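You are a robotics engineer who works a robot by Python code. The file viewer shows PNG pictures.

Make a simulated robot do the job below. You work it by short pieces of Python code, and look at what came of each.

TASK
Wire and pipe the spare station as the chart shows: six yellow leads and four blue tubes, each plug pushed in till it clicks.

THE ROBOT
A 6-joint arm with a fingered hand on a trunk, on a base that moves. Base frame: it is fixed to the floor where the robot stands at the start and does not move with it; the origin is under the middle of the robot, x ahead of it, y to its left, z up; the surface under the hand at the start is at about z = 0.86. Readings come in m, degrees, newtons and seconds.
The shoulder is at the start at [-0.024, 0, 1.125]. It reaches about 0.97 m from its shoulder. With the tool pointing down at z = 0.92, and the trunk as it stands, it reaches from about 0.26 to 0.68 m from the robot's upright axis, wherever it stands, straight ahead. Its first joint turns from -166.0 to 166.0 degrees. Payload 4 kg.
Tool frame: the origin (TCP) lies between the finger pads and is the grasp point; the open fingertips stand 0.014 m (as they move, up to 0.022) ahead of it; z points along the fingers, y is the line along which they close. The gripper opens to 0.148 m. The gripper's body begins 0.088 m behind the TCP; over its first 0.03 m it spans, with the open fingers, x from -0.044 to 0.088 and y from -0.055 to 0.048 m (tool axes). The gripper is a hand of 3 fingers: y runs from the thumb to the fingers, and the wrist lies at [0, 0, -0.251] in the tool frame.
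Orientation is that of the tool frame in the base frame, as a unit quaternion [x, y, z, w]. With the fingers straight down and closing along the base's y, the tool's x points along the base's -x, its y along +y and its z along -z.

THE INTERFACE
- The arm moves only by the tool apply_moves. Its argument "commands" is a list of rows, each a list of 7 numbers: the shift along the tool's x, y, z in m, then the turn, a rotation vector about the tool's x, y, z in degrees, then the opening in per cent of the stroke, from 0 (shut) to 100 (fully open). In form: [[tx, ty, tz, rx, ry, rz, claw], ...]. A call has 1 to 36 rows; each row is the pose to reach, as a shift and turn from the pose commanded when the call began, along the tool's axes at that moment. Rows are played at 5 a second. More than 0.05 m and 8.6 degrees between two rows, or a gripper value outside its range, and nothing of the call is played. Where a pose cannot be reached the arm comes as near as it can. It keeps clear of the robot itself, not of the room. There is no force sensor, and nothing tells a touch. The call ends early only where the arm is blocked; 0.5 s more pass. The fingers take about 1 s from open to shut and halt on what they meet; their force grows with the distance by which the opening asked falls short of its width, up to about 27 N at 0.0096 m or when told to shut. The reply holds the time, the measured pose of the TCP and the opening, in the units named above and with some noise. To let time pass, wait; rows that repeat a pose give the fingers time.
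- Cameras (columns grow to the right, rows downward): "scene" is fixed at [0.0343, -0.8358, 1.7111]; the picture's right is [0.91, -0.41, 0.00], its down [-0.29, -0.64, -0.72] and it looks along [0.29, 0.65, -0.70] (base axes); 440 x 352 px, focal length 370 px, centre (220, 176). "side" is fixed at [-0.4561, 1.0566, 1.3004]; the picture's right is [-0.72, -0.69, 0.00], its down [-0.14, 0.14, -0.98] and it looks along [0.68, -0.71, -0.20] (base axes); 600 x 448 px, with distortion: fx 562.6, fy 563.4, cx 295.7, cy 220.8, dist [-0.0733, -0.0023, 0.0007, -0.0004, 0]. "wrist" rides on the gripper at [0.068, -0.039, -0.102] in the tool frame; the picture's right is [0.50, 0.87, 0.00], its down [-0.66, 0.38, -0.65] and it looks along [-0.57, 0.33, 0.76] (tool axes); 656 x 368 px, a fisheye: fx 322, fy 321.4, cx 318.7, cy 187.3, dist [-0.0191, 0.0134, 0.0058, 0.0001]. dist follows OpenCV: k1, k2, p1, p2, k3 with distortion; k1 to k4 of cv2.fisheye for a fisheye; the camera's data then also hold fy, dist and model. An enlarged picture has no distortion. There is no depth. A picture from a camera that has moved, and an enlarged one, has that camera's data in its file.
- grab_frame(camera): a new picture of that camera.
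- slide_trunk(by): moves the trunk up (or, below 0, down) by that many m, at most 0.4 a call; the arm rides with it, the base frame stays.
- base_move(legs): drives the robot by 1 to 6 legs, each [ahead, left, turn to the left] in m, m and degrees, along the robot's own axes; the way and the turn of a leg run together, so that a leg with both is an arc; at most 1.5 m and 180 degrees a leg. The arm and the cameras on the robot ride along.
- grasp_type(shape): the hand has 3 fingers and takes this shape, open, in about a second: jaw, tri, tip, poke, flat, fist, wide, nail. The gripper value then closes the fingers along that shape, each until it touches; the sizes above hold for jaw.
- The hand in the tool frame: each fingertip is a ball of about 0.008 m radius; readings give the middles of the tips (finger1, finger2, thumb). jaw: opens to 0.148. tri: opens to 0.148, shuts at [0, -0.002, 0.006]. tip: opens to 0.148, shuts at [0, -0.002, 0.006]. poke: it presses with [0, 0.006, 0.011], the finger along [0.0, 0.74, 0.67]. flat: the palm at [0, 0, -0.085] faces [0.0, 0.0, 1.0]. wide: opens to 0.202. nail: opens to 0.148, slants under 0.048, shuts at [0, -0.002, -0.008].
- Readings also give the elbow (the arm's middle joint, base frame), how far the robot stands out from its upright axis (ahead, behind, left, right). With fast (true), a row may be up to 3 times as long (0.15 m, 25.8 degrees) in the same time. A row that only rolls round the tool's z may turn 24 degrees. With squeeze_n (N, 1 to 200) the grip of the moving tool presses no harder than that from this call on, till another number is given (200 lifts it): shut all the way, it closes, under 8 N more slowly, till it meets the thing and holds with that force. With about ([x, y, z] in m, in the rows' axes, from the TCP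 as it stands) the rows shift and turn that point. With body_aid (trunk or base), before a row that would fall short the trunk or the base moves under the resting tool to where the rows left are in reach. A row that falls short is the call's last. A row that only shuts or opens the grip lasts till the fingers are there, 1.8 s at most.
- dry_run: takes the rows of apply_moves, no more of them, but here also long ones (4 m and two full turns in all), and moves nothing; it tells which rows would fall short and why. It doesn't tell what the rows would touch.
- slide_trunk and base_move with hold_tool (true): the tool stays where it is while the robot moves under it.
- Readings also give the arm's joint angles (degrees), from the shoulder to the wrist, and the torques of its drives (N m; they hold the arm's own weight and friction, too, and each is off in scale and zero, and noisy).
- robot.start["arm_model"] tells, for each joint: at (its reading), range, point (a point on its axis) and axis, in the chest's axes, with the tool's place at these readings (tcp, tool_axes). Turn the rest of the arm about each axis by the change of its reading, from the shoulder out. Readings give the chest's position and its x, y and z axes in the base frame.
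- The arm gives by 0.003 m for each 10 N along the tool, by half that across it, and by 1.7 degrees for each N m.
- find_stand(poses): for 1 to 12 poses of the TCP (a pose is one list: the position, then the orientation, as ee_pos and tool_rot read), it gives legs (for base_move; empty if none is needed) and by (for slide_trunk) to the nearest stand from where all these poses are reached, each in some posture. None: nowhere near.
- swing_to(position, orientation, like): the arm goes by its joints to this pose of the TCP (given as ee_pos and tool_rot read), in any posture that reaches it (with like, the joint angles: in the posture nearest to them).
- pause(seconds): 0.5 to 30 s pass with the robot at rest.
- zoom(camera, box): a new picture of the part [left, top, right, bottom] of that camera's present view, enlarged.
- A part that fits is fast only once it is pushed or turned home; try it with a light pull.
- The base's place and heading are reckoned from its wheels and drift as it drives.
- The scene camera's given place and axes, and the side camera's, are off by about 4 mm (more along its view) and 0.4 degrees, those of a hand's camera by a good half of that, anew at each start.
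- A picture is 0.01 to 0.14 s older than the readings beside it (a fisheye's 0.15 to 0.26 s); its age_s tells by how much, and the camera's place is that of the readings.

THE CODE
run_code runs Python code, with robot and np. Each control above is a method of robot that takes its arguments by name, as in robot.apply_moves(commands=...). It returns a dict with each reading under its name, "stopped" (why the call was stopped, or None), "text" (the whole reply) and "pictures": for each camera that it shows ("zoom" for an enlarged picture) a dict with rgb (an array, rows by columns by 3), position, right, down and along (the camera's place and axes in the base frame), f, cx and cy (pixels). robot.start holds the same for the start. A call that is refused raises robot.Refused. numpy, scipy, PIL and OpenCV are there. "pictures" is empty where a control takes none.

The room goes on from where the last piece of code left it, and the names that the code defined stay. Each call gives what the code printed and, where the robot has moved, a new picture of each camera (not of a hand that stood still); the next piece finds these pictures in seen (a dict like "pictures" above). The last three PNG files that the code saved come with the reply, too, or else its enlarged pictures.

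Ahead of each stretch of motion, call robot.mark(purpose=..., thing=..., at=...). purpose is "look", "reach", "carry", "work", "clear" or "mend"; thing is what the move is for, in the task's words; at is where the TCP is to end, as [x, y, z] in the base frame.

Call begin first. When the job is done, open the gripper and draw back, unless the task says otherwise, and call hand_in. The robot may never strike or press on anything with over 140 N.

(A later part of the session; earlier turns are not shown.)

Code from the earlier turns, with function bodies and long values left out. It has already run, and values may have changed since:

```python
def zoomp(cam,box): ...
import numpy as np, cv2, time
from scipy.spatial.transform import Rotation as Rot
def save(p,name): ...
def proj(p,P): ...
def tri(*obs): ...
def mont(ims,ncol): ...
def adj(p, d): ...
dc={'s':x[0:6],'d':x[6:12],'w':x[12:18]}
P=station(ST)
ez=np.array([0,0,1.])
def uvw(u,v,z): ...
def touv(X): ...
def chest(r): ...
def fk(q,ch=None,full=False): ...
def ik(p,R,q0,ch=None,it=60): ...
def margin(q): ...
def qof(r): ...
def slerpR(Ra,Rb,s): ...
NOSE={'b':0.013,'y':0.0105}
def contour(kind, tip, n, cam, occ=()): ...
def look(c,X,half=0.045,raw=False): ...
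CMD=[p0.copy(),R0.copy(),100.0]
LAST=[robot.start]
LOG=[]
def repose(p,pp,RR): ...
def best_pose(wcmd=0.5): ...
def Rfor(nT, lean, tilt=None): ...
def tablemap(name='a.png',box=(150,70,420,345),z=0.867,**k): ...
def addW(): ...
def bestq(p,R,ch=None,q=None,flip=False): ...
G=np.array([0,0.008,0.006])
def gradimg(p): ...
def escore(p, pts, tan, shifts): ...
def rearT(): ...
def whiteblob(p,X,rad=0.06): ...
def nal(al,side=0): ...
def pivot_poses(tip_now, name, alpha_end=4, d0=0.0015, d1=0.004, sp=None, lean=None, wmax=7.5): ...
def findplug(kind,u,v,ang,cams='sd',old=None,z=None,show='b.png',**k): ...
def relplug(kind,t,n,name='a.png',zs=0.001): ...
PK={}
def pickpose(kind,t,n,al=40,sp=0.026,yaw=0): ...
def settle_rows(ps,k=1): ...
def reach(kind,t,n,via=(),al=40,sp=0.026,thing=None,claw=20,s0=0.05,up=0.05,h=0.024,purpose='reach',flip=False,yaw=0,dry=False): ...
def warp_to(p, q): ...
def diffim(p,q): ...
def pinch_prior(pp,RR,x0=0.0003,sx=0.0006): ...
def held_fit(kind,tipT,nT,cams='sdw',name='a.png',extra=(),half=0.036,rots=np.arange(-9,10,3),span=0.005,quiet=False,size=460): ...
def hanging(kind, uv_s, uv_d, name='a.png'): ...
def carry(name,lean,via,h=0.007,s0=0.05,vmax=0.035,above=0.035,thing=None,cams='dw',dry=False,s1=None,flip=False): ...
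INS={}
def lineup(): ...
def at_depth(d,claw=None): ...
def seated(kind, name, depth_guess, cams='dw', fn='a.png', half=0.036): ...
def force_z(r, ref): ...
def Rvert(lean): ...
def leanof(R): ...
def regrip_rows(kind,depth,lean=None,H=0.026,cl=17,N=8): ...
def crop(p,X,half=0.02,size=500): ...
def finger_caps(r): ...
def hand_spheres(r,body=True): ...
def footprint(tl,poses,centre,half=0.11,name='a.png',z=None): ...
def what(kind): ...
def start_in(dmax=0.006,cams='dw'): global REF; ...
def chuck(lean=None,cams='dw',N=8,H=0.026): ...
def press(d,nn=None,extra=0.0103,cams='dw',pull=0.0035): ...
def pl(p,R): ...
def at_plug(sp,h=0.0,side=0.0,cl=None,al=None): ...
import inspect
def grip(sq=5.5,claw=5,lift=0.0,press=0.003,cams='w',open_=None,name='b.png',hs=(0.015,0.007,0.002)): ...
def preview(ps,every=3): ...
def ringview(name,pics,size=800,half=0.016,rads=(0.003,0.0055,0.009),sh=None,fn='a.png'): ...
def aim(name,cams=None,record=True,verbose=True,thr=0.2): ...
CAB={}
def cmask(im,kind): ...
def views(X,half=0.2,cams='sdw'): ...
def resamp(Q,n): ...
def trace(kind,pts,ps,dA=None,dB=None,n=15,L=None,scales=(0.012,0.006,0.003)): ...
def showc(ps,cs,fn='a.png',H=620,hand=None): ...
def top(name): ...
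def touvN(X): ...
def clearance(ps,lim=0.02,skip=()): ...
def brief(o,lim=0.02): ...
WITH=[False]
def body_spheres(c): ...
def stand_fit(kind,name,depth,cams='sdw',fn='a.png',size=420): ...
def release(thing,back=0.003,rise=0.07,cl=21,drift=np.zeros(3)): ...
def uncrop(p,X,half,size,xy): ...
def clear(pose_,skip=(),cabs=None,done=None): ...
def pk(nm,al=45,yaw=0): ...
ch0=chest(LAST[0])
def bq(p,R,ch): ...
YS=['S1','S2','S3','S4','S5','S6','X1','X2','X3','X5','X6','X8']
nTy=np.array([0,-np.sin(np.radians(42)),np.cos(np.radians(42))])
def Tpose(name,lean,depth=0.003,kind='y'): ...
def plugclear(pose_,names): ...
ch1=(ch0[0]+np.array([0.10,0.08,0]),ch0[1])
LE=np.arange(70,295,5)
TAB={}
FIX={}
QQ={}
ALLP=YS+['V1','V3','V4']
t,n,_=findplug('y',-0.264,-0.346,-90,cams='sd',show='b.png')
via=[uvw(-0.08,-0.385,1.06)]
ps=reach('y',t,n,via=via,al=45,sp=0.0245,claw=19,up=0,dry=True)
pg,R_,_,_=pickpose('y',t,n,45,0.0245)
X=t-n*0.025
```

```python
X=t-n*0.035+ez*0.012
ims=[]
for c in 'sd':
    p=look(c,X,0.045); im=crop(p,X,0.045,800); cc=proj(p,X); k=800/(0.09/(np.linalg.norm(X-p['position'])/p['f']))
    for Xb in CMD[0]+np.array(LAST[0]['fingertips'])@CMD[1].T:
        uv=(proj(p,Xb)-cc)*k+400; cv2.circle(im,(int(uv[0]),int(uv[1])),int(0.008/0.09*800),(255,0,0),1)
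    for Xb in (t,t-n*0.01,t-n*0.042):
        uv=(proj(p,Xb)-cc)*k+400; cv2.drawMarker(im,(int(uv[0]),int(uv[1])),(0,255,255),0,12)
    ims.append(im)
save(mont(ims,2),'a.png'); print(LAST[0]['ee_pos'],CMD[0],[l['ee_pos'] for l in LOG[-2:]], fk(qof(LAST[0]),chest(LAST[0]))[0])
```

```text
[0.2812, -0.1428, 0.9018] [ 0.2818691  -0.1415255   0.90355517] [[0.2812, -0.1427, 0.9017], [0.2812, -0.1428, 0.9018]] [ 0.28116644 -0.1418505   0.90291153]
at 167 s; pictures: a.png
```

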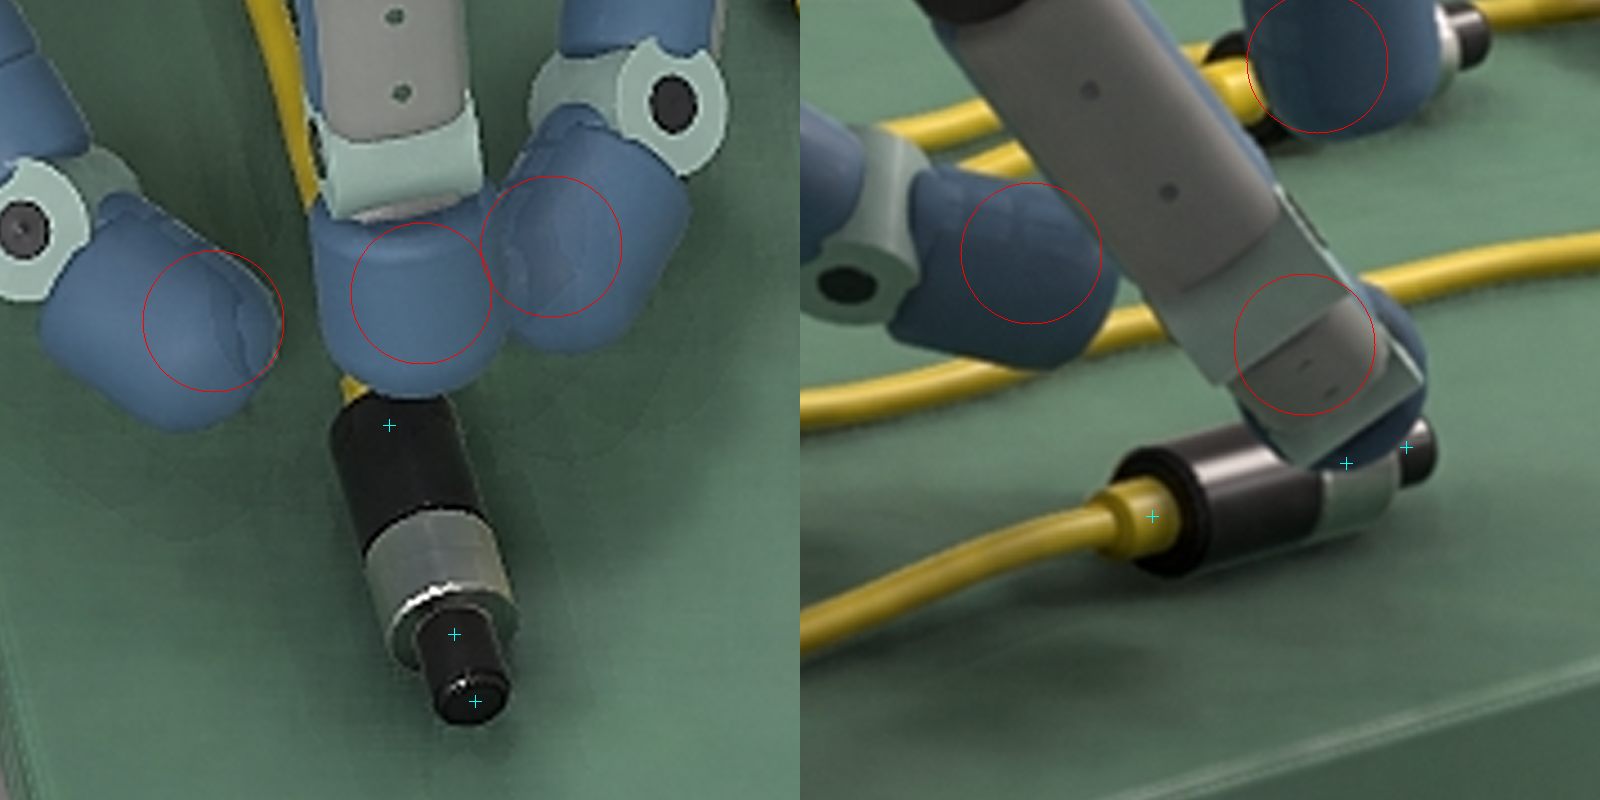

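```python
PK['t2']=PK['t']+(PK['t2']-PK['t'])*0.8
tT,nT=grip(lift=0.02)
```

```text
rows 7 margin 11 maxstep 2 err 0.0000 q end [ -5.  31. 136. -71.  47.  -7.] min|q6| 47
t 168.7 stop None uvz [-0.2616 -0.3078  0.8782] err(world mm) [0.7 1.7 1.5] rot [0.06 0.15 0.16] gap 0.0138
  tips [[14.7, 6.2, 4.9], [-11.4, 5.0, 4.4], [0.9, -7.8, 4.0]] q [-5.2, 30.8, 0.0, 135.7, -70.9, 47.3, -7.7] tq [-0.12, -15.69, 0.08, -1.02, -0.11, 0.94, 0.09]
t 170.0 stop None uvz [-0.2619 -0.3087  0.9002] err(world mm) [0.2 0.9 0.5] rot [0.06 0.04 0.21] gap 0.0129
  tips [[13.5, 6.1, 4.6], [-11.4, 5.0, 4.4], [0.9, -7.8, 4.0]] q [-5.1, 26.8, 0.0, 136.3, -68.2, 48.4, -11.9] tq [-0.15, -14.61, 0.25, -1.79, -0.06, 0.89, -0.06]
tip [  1.2 -15.9  35.1] alpha 41.0 side 1.3 tilt 86.0 sp 27.7 off [0.3 0.8 0.7] [(94, 110, 0.05)] score [3.6] shifts [[-0.0, 0.0, 0.0]]
at 170 s; pictures: scene, wrist, side, b.png
```

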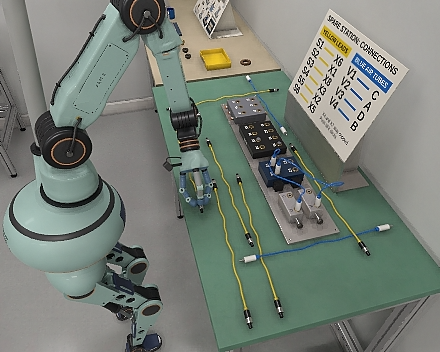

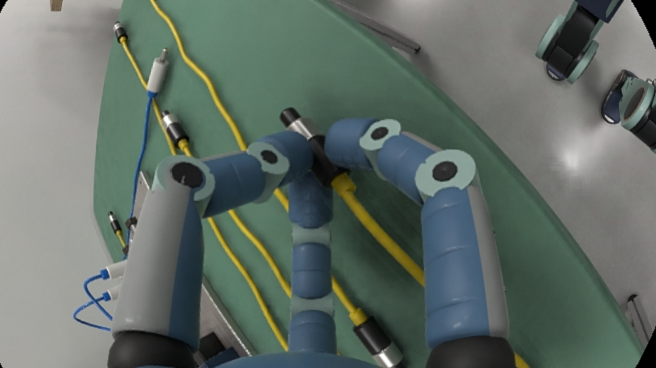

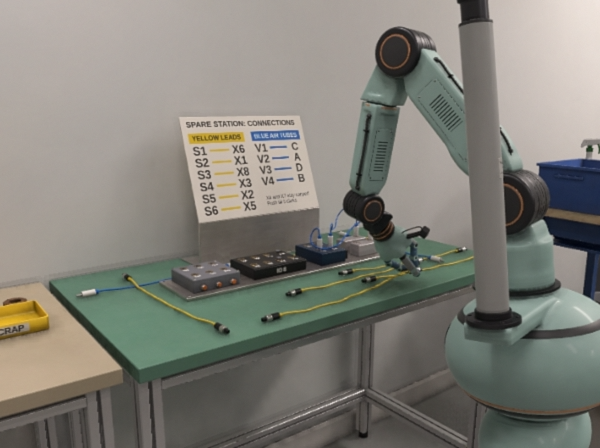

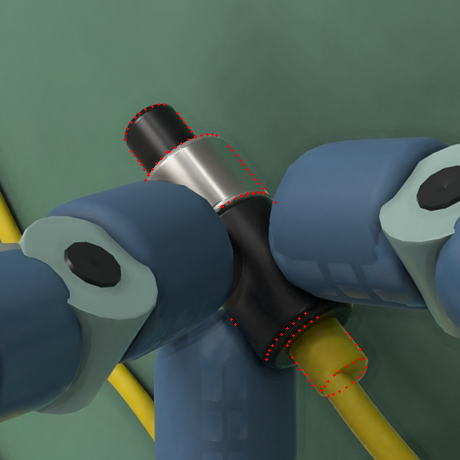

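```python
tT,nT=held_fit('y',tT,nT,cams='sdw',size=640)
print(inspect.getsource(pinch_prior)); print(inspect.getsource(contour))
```

```text
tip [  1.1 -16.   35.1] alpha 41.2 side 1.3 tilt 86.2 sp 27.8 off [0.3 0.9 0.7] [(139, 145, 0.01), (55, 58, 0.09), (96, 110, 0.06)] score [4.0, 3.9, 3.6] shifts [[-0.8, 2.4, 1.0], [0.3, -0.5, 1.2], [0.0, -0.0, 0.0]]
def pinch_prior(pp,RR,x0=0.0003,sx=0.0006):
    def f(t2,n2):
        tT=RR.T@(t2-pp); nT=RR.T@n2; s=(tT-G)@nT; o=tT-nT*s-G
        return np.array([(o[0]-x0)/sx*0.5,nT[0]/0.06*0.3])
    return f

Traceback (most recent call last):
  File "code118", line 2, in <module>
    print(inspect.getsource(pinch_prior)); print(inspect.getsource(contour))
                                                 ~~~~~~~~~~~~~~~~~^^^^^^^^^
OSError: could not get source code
at 170 s; pictures: a.png
```

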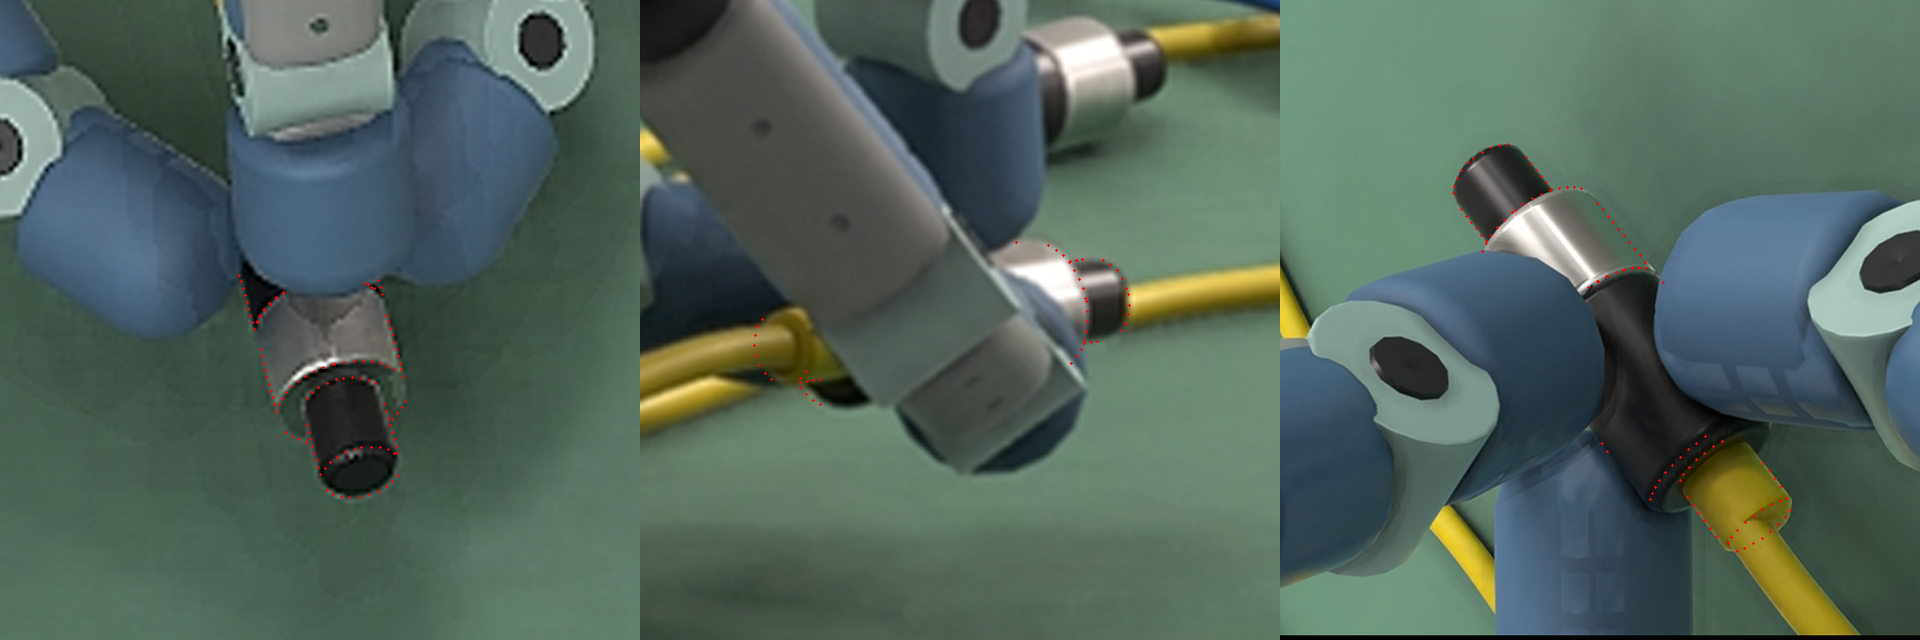

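```python
WITH[0]=True
via=[uvw(-0.245,-0.265,0.97),uvw(-0.12,-0.11,1.03)]
ps=carry('X1',250,via,s0=0.08,dry=True); b_=clearance(ps); preview(ps)
if min(v[0] for k,v in b_.items() if k not in('X','table'))>0.01: r=carry('X1',250,via,s0=0.08,cams='dw')
```

```text
q [   4.   41.   84.   61.   43. -109.]
rows 18 margin 11 maxstep 12 err 0.0000 q end [   4.   41.   84.   61.   43. -109.] min|q6| 43
clear mm(row): X 6(17)
0 tip [-0.262 -0.343  0.903] nose az -91 pitch -4 hand lean 90/45 low 0.898 cam [-0.334 -0.259  1.024]
3 tip [-0.24  -0.29   0.979] nose az -102 pitch -11 hand lean 73/38 low 0.977 cam [-0.286 -0.213  1.117]
6 tip [-0.188 -0.2    0.999] nose az -116 pitch -28 hand lean 41/24 low 1.005 cam [-0.216 -0.165  1.156]
9 tip [-0.127 -0.127  0.993] nose az -127 pitch -48 hand lean 334/14 low 1.009 cam [-0.169 -0.145  1.15 ]
12 tip [-0.037 -0.061  0.974] nose az -136 pitch -69 hand lean 271/24 low 0.992 cam [-0.113 -0.121  1.107]
15 tip [ 0.055 -0.004  0.943] nose az -144 pitch -90 hand lean 247/41 low 0.957 cam [-0.055 -0.085  1.033]
17 tip [0.062 0.    0.908] nose az 74 pitch nan hand lean 247/41 low 0.922 cam [-0.049 -0.081  0.998]
q [   4.   41.   84.   61.   43. -109.]
rows 18 margin 11 maxstep 12 err 0.0000 q end [   4.   41.   84.   61.   43. -109.] min|q6| 43
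t 173.9 stop None uvz [ 0.0599 -0.008   0.9452] err(world mm) [2.  2.2 0.7] rot [ 0.02  0.01 -0.1 ] gap 0.0138
  tips [[13.5, 6.1, 4.6], [-11.3, 4.2, 4.7], [-0.7, -9.1, 2.9]] q [4.0, 41.5, 0.0, 83.9, 60.4, 42.6, -108.8] tq [-0.77, -23.07, -0.16, -6.5, 0.6, 0.28, 0.05]
tip [  1.  -17.1  34.8] alpha 44.3 side 1.3 tilt 3.0 sp 28.1 off [0.2 1.5 1.5] [(141, 148, 0.01), (112, 116, 0.09)] score [4.1, 4.3] shifts [[-0.9, -1.8, 2.2], [0.0, -0.0, 0.0]]
[('d', 0.83, [-0.0, 0.0, -0.1], [-0.3, -1.5, 9.2]), ('w', 0.94, [-0.4, -0.6, -0.8], [0.9, 0.9, 7.7])]
tip - socket (u,v,z mm) [-1.47 -0.6   9.69] sd [0.18 0.13 0.14]
at 174 s; pictures: scene, wrist, side, a.png
```

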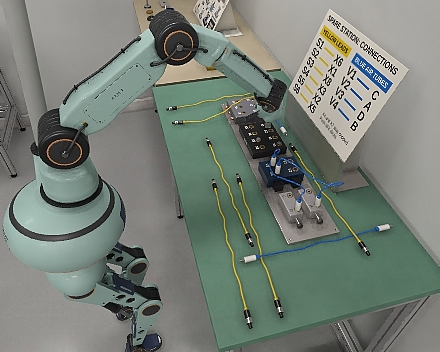

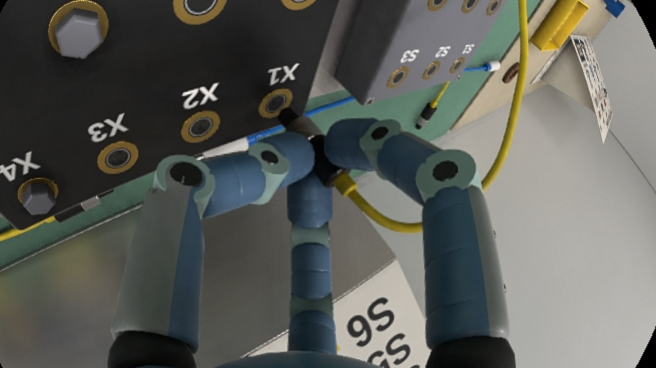

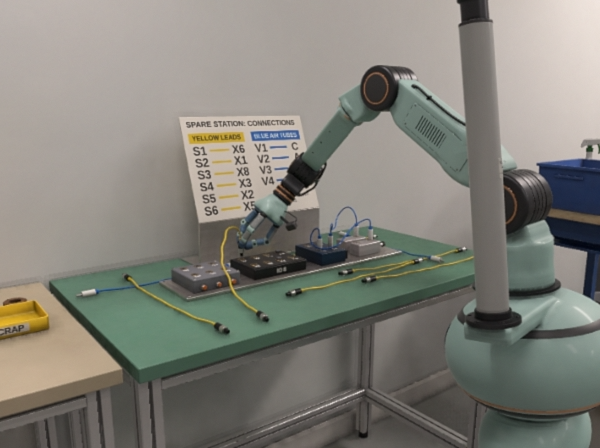

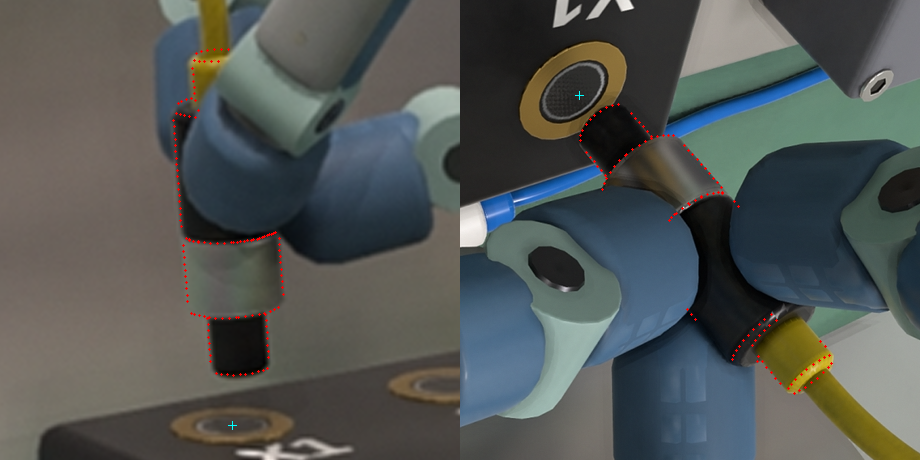

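```python
e=start_in(); WITH[0]=False
```

```text
rows 7 margin 56 maxstep 6 err 0.0000 q end [   5.   44.   85.   67.   43. -116.] min|q6| 43
t 175.9 stop None uvz [ 0.0588 -0.0113  0.9295] err(world mm) [-0.7 -0.1  1.1] rot [-0.03  0.28 -0.1 ] gap 0.0138
  tips [[13.5, 6.3, 3.2], [-9.9, 4.5, 3.5], [0.2, -8.1, 3.0]] q [5.0, 43.5, 0.0, 84.8, 67.0, 43.3, -115.9] tq [-0.09, -20.87, 0.4, -5.35, 0.32, 0.16, 0.06]
force [-0.2 -0.   2.2]
tip [  0.4 -13.5  33.4] alpha 48.7 side 0.3 tilt 4.5 sp 24.2 off [0.2 4.2 4.8] [(156, 171, 0.1), (93, 108, 0.07)] score [2.1, 3.3] shifts [[-0.5, -2.4, 2.0], [0.0, -0.0, -0.0]]
[('d', 0.66, [-0.1, -0.0, -0.2], [2.1, -1.4, -2.8]), ('w', 0.62, [-0.6, -0.5, -1.3], [3.2, 1.6, -3.7])]
tip - socket (u,v,z mm) [ 0.46  0.26 -2.12] sd [0.18 0.13 0.13]
at 176 s; pictures: scene, wrist, side, a.png
```

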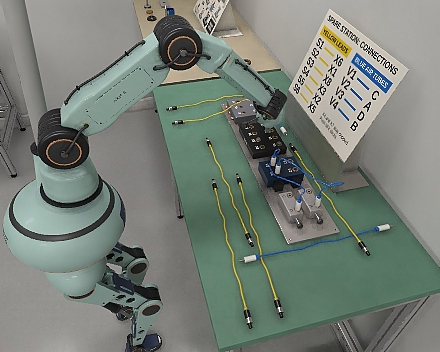

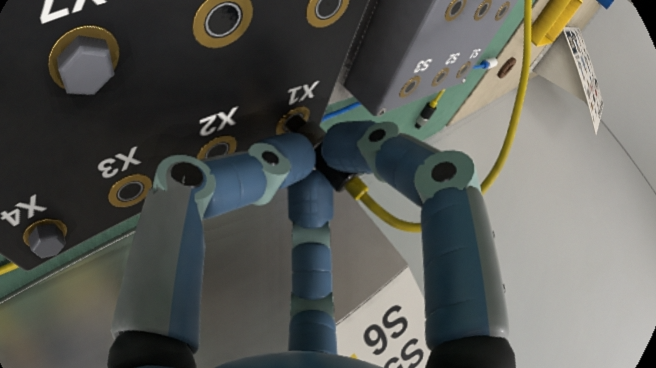

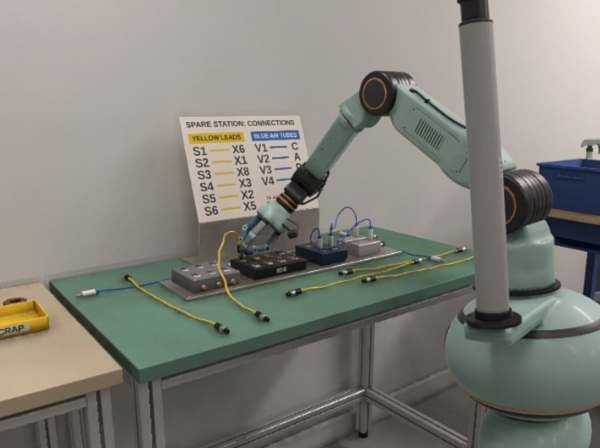

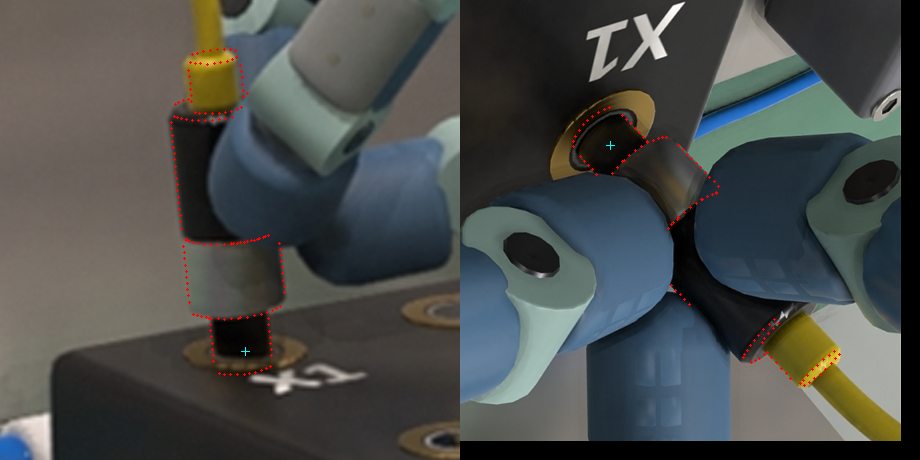

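```python
def regrip_rows(kind,depth,lean=None,H=0.026,cl=17,N=8,gy=0.006):
    S0=INS['S0']; R0_=CMD[1]; lean=leanof(R0_) if lean is None else lean; RE=Rvert(lean); zf=S0[2]+NOSE[kind]-depth
    o=R0_.T@(S0-CMD[0]); d=R0_.T@ez; g0=o+d*(0.005-o[2])/d[2]; h0=(CMD[0]+R0_@g0)[2]; print('g0',(g0*1000).round(1),'h0 %.1f'%((h0-zf)*1000))
    g1=np.array([g0[0],min(g0[1],gy),0.005]); rows=[(np.array([S0[0],S0[1],h0+0.0005])-R0_@g1,R0_,cl)]
    for k in range(1,N+1):
        s=k/N; s2=min(1,s*2.5); Rk=slerpR(R0_,RE,0.6*s+0.4*s*s*(3-2*s)); al=np.arccos(np.clip(-Rk[2,2],-1,1))
        g=np.array([g1[0]*(1-s2),g1[1]*(1-s2)+s2*0.004*(al/0.7)**2,0.005]); X=np.array([S0[0],S0[1],h0+(zf+H-h0)*s2]); rows.append((X-Rk@g,Rk,cl))
    INS.update(Rv=RE,pv=rows[-1][0].copy(),d0=depth); return rows
ps=regrip_rows('y',0.0025,240,gy=0.004); print([(touv(p)*1000).round(1).tolist() for p,R,c in [CMD]+ps[:3]],touv(INS['S0'])*1000)
```

```text
g0 [ 0.1 11.9  5. ] h0 28.1
[[59.4, -11.1, 928.4], [61.3, -5.8, 934.4], [61.3, -5.6, 933.7], [61.4, -5.0, 934.0]] [6.35578279e+01 2.02611476e-01 8.97579071e+02]
at 176 s; pictures: none, as the robot has not moved
```

```python
def regrip_rows(kind,depth,lean=None,H=0.026,cl=17,N=8,gy=0.005):
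    Pn=P[INS['name']]; S0=Pn+(INS['S0']-Pn)*0.5; R0_=CMD[1]; lean=leanof(R0_) if lean is None else lean; RE=Rvert(lean); zf=Pn[2]+NOSE[kind]-depth
    o=R0_.T@(S0-CMD[0]); d=R0_.T@ez; g0=o+d*(0.005-o[2])/d[2]
    g1=np.array([g0[0],min(g0[1],gy),0.005]); p1=np.array([S0[0],S0[1],0])-R0_@g1; p1[2]=CMD[0][2]+(0.001 if kind=='b' else 0.003); rows=[(p1,R0_,cl)]; h0=(p1+R0_@g1)[2]
    print('g0',(g0*1000).round(1),'h0 %.1f'%((h0-zf)*1000))
    for k in range(1,N+1):
        s=k/N; s2=min(1,s*2.5); Rk=slerpR(R0_,RE,0.6*s+0.4*s*s*(3-2*s)); al=np.arccos(np.clip(-Rk[2,2],-1,1)); Sk=S0+(Pn-S0)*s
        g=np.array([g1[0]*(1-s2),g1[1]*(1-s2)+s2*0.004*(al/0.7)**2,0.005]); X=np.array([Sk[0],Sk[1],h0+(zf+H-h0)*s2]); rows.append((X-Rk@g,Rk,cl))
    INS.update(Rv=RE,pv=rows[-1][0].copy(),d0=depth); return rows
ps=regrip_rows('y',0.0025,240); print([(touv(p)*1000).round(1).tolist() for p,R,c in [CMD]+ps[:3]]); b_=clearance(ps)
if b_['X'][0]>0.002: d,nn=chuck(240)
```

```text
g0 [ 0.8 11.4  5. ] h0 23.3
[[59.4, -11.1, 928.4], [61.0, -6.8, 931.4], [60.6, -6.4, 933.0], [60.5, -5.5, 935.0]]
clear mm(row): X -0(0)
at 176 s; pictures: none, as the robot has not moved
```

```python
src=inspect.getsource(regrip_rows).replace("else 0.003)","else 0.004)"); 
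import linecache
def define(src,tag=[0]):
    tag[0]+=1; fn='<def%d>'%tag[0]; linecache.cache[fn]=(len(src),None,src.splitlines(True),fn); exec(compile(src,fn,'exec'),globals())
define(src)
d,nn=chuck(240,cams='sdw')
```

```text
g0 [ 0.8 11.4  5. ] h0 23.9
rows 9 margin 45 maxstep 14 err 0.0000 q end [ -9.  54.  48.  -1.  70. -41.] min|q6| 41
t 180.5 stop None uvz [6.130e-02 3.000e-04 9.404e-01] err(world mm) [-0.7  0.4  1. ] rot [ 0.18 -0.18  0.04] gap 0.0249
  tips [[17.9, 9.5, 5.9], [-17.7, 10.7, 5.9], [0.6, -19.6, 6.1]] q [-9.2, 53.7, 0.0, 48.6, -1.1, 70.1, -41.3] tq [-1.4, -25.15, 0.04, -7.01, -0.02, 0.02, 0.01]
t 182.2 stop None uvz [0.0611 0.     0.9405] err(world mm) [-0.9  0.2  1.1] rot [ 0.18 -0.18  0.04] gap 0.0108
  tips [[7.8, 2.3, 4.2], [-8.2, 3.5, 4.5], [-0.7, -4.6, 1.7]] q [-9.2, 53.6, 0.0, 48.7, -1.1, 69.9, -41.4] tq [-0.69, -24.76, -0.3, -7.29, 0.05, 0.09, 0.06]
depth 1.97 top leans (u,v deg) [-2.9  3. ] [(81, 99, 0.01), (37, 112, 0.09), (38, 67, 0.1)] [[0.0, -0.0, 0.0], [0.0, 0.0, -0.0], [0.6, -0.3, 0.1]]
at 183 s; pictures: scene, wrist, side, a.png
```

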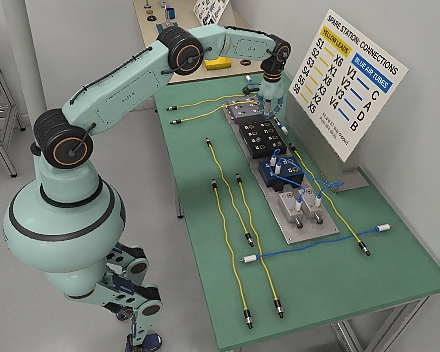

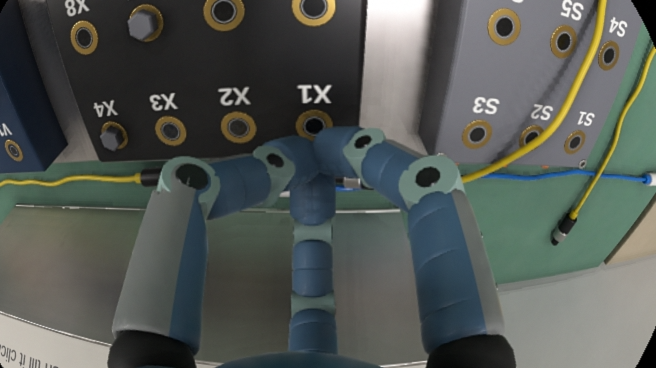

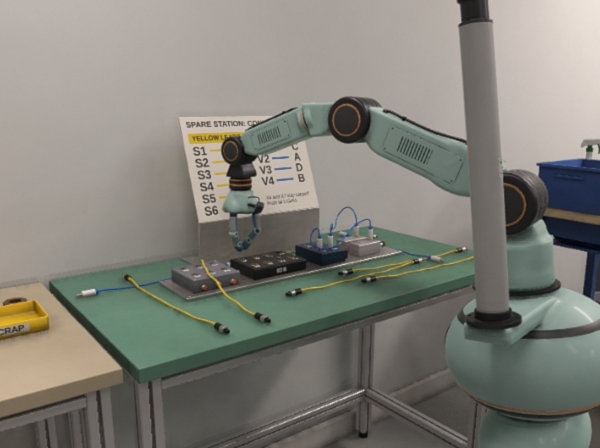

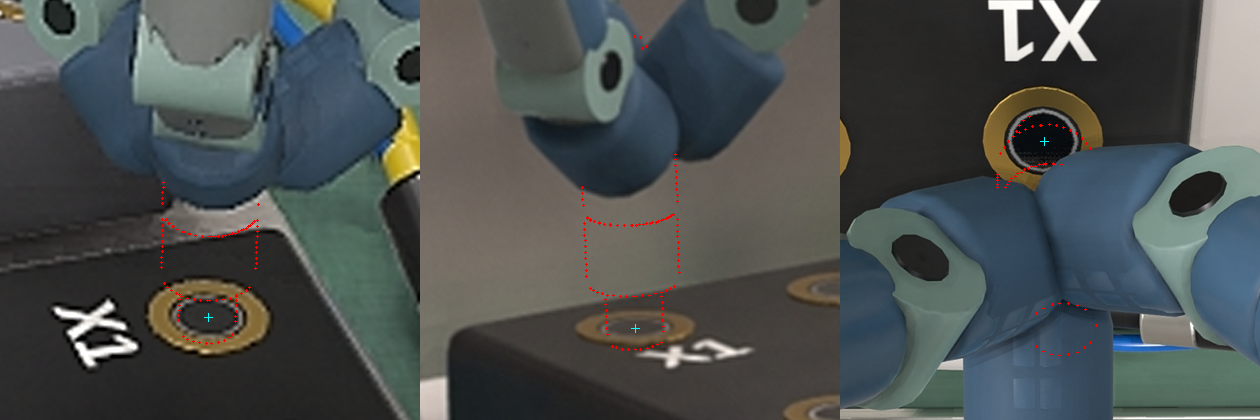

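```python
sc5=tablemap('a.png',ur=(-0.33,0.30),vr=(-0.4,0.44),res=0.0006)
X=uvw(0.0,0.09,0.89)
pp,RR=best_pose(0.6); w_=repose(adj(zoomp('wrist',[260,40,656,262]),dc['w']),pp,RR)
save(np.concatenate([crop(look('d',X,0.2),X,0.2,700),cv2.resize(w_['rgb'],(1248,700))],1),'b.png')
```

```text
at 184 s; pictures: a.png, b.png
```

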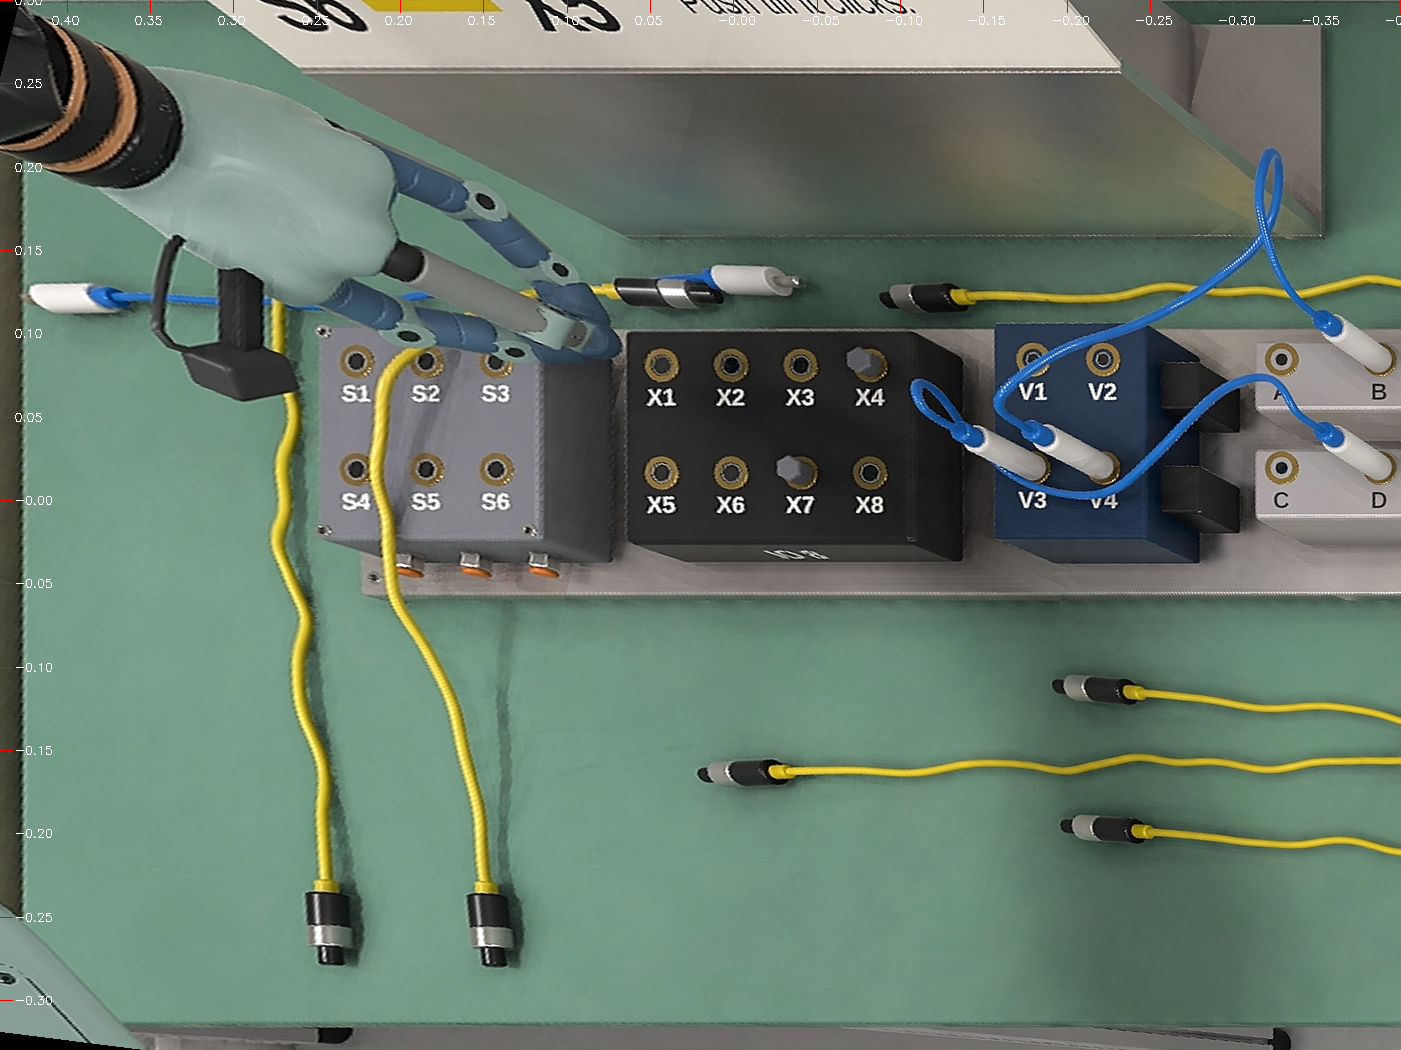

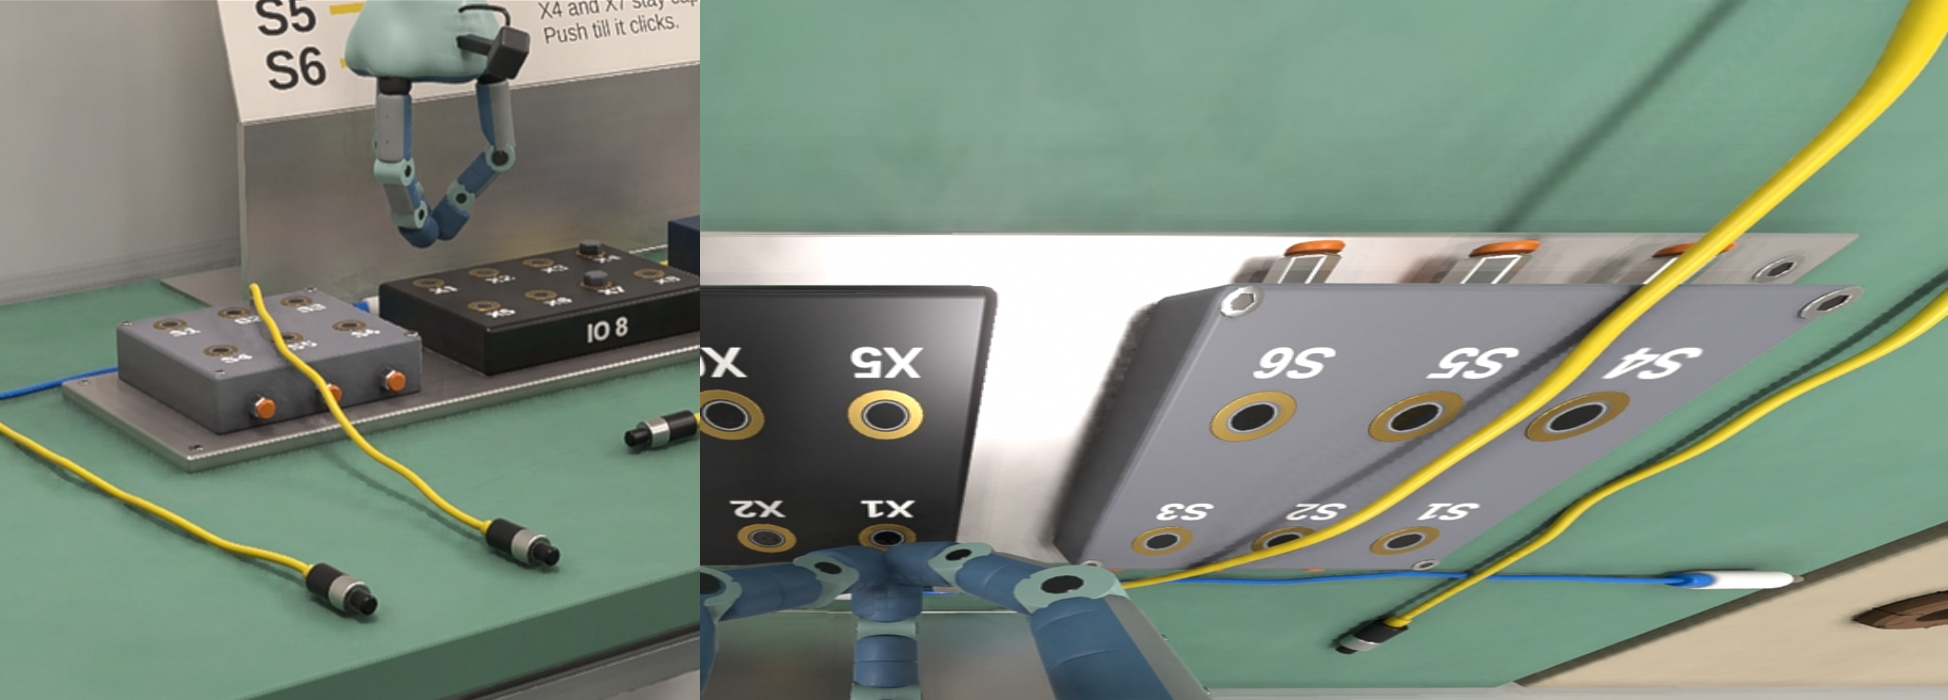

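```python
sF=adj(zoomp('scene',[0,0,440,352]),dc['s']); dF=adj(zoomp('side',[0,0,600,448]),dc['d'])
save(np.concatenate([cv2.resize(sF['rgb'],(880,704),interpolation=cv2.INTER_CUBIC),cv2.resize(dF['rgb'],(943,704),interpolation=cv2.INTER_CUBIC)],1),'a.png'); print(sF['rgb'].shape,dF['rgb'].shape)
```

```text
(352, 440, 3) (447, 600, 3)
at 184 s; pictures: a.png
```

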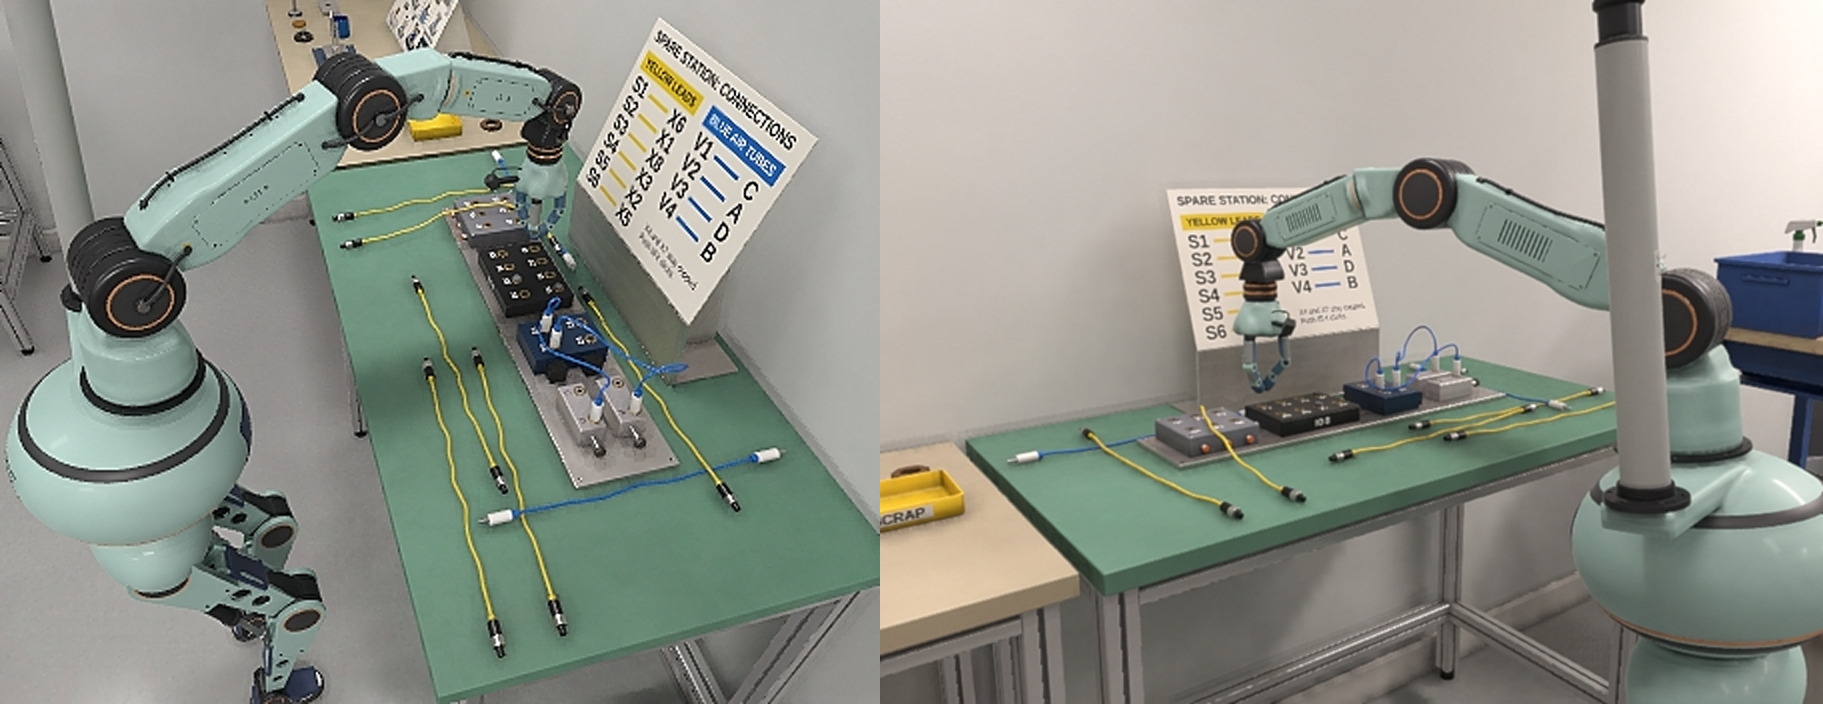

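```python
pole,e_=tri((sF,np.array([88,296])/2),(dF,np.array([1645-880,497])/1.5717)); print(pole.round(3),e_)
oc=dF['position']; az=lambda X: np.degrees(np.arctan2(X[1]-oc[1],X[0]-oc[0]))
print({k:round(az(P[k]),1) for k in ('S1','X5','X8','V1','V2','A','C','D')},'pole',az(pole).round(1),np.linalg.norm((pole-oc)[:2]))
def Rz(a): return Rot.from_euler('z',a,degrees=True).as_matrix()
for bx,by,th in ((0.1,0.08,0),(0.11,0.06,0),(0.1,0.08,15),(0.11,0.07,10),(0.11,0.07,20)):
    o_=np.array([bx,by,0]); pl_=Rz(th)@pole+o_; ch=(Rz(th)@ch0[0]+o_,Rz(th)@ch0[1]); o=[]
    for nm in ('B3L','Y5R','Y6F','B4N','Y2L'):
        q=bq(*pk(nm),ch); o.append('%s:%s'%(nm,'-' if q is None else '%d/e%d/w%d'%(margin(q),q[2],q[4])))
    print(bx,by,th,'pole az %.1f +-%.1f'%(az(pl_),np.degrees(0.027/np.linalg.norm((pl_-oc)[:2]))),'torso gap %.3f'%(-0.31-touv(Rz(th)@np.array([-0.09,0,0.9])+o_)[0]-0.19),' '.join(o))
```

```text
[-0.1    0.212  0.963] [3.27, 3.27]
{'S1': np.float64(-34.4), 'X5': np.float64(-41.8), 'X8': np.float64(-45.7), 'V1': np.float64(-47.3), 'V2': np.float64(-48.4), 'A': np.float64(-51.1), 'C': np.float64(-52.5), 'D': np.float64(-53.9)} pole -66.9 0.9176275298752292
0.1 0.08 0 pole az -59.0 +-1.7 torso gap 0.068 B3L:36/e38/w52 Y5R:45/e47/w51 Y6F:60/e66/w29 B4N:26/e62/w88 Y2L:14/e132/w50
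0.11 0.06 0 pole az -59.1 +-1.7 torso gap 0.055 B3L:38/e40/w50 Y5R:54/e56/w49 Y6F:60/e65/w31 B4N:29/e70/w85 Y2L:11/e135/w48
0.1 0.08 15 pole az -62.9 +-1.7 torso gap 0.061 B3L:35/e37/w52 Y5R:47/e49/w50 Y6F:60/e65/w29 B4N:27/e64/w87 Y2L:13/e133/w51
0.11 0.07 10 pole az -61.4 +-1.7 torso gap 0.053 B3L:40/e42/w50 Y5R:53/e55/w48 Y6F:61/e66/w30 B4N:29/e68/w85 Y2L:11/e135/w50
0.11 0.07 20 pole az -63.9 +-1.7 torso gap 0.046 B3L:39/e41/w50 Y5R:54/e56/w48 Y6F:61/e66/w29 B4N:30/e70/w84 Y2L:10/e136/w51
at 184 s; pictures: none, as the robot has not moved
```

```python
t,n,_=findplug('y',-0.279,0.142,180,cams='sd',show='b.png')
vs=views(uvw(-0.06,0.1,0.88),0.25)
CAB['Y1']=trace('y',[t-n*0.05,uvw(-0.15,0.14,0.875),uvw(-0.06,0.155,0.9),uvw(0.02,0.15,0.912),uvw(0.085,0.11,0.905),uvw(0.123,0.078,0.868)],vs,-n,None)
showc(vs,[CAB['Y1']])
via=[uvw(-0.12,0.09,1.02)]
ps=reach('y',t,n,via=via,al=44,sp=0.0255,claw=19,up=0.055,purpose='mend',dry=True); _=clearance(ps)
print(brief(clear(pickpose('y',t,n,44,0.0255)[:2]+(19,))))
```

```text
tip uv [-0.2792  0.1421  0.8677] ang -173.8 pitch 0.3 [(199, 199, 0.0), (186, 187, 0.1)] score 4.8
q [-27.  57.  64.  18.  94.  25.]
rows 14 margin 16 maxstep 10 err 0.0000 q end [-27.  57.  64.  18.  94.  25.] min|q6| 72
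clear mm(row): 
table -1 cY1 13
at 184 s; pictures: b.png, a.png
```

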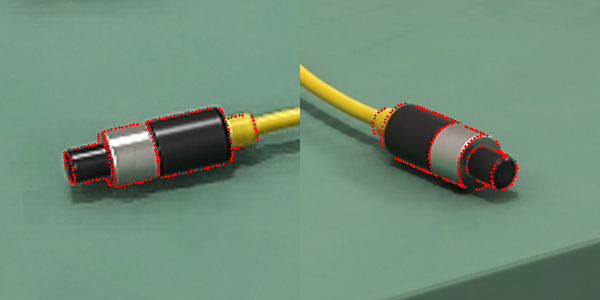

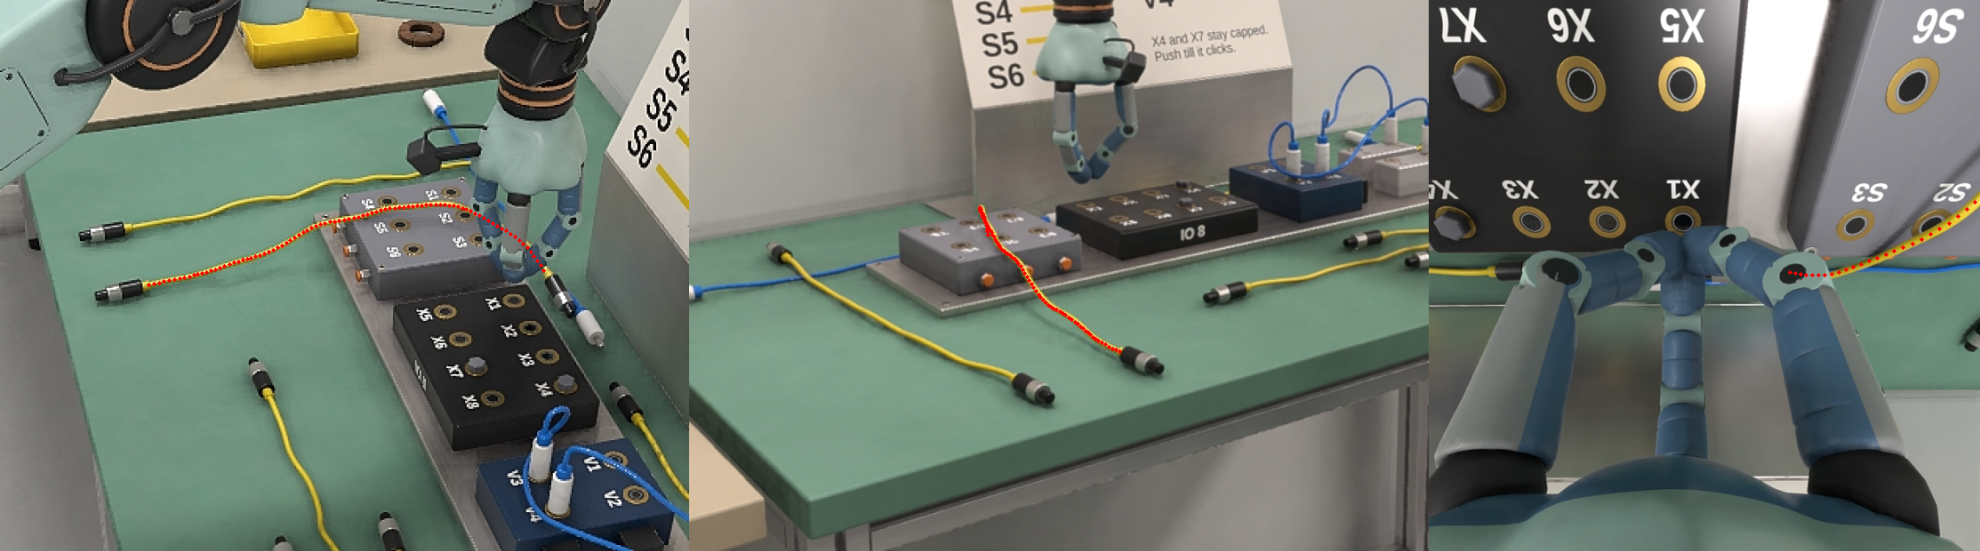

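```python
r=reach('y',t,n,via=via,al=44,sp=0.0255,claw=19,up=0.055,purpose='mend')
def fingerview(X,cams='sd',half=0.04,size=700,fn='b.png',marks=()):
    ims=[]
    for c in cams:
        p=look(c,X,half); im=crop(p,X,half,size); cc=proj(p,X); k=size/(2*half/(np.linalg.norm(X-p['position'])/p['f']))
        for Xb in CMD[0]+np.array(LAST[0]['fingertips'])@CMD[1].T:
            uv=(proj(p,Xb)-cc)*k+size/2; cv2.circle(im,(int(uv[0]),int(uv[1])),int(0.008/(2*half)*size),(255,0,0),1)
        for Xb in marks:
            uv=(proj(p,Xb)-cc)*k+size/2; cv2.drawMarker(im,(int(uv[0]),int(uv[1])),(0,255,255),0,12)
        ims.append(im)
    save(mont(ims,len(ims)),fn)
fingerview(t-n*0.035+ez*0.012,marks=(t,t-n*0.01,t-n*0.042))
```

```text
q [-27.  57.  64.  18.  94.  25.]
rows 14 margin 16 maxstep 10 err 0.0000 q end [-27.  57.  64.  18.  94.  25.] min|q6| 72
t 186.8 stop None uvz [-0.2416  0.1478  0.9029] err(world mm) [-0.2  1.7 -1.6] rot [-0.02  0.31  0.04] gap 0.0278
  tips [[19.3, 10.7, 5.7], [-19.7, 11.2, 5.1], [-0.9, -22.0, 6.1]] q [-26.7, 57.2, 0.0, 63.4, 18.4, 94.0, 25.0] tq [-2.06, -24.5, 0.19, -5.67, 0.4, 0.69, -0.02]
hand camera: shift uvz [ 1.3 -1.6  0.2] ang -174.3 [(133, 141, 0.05)] score 4.6
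at 187 s; pictures: scene, wrist, side, a.png, b.png
```

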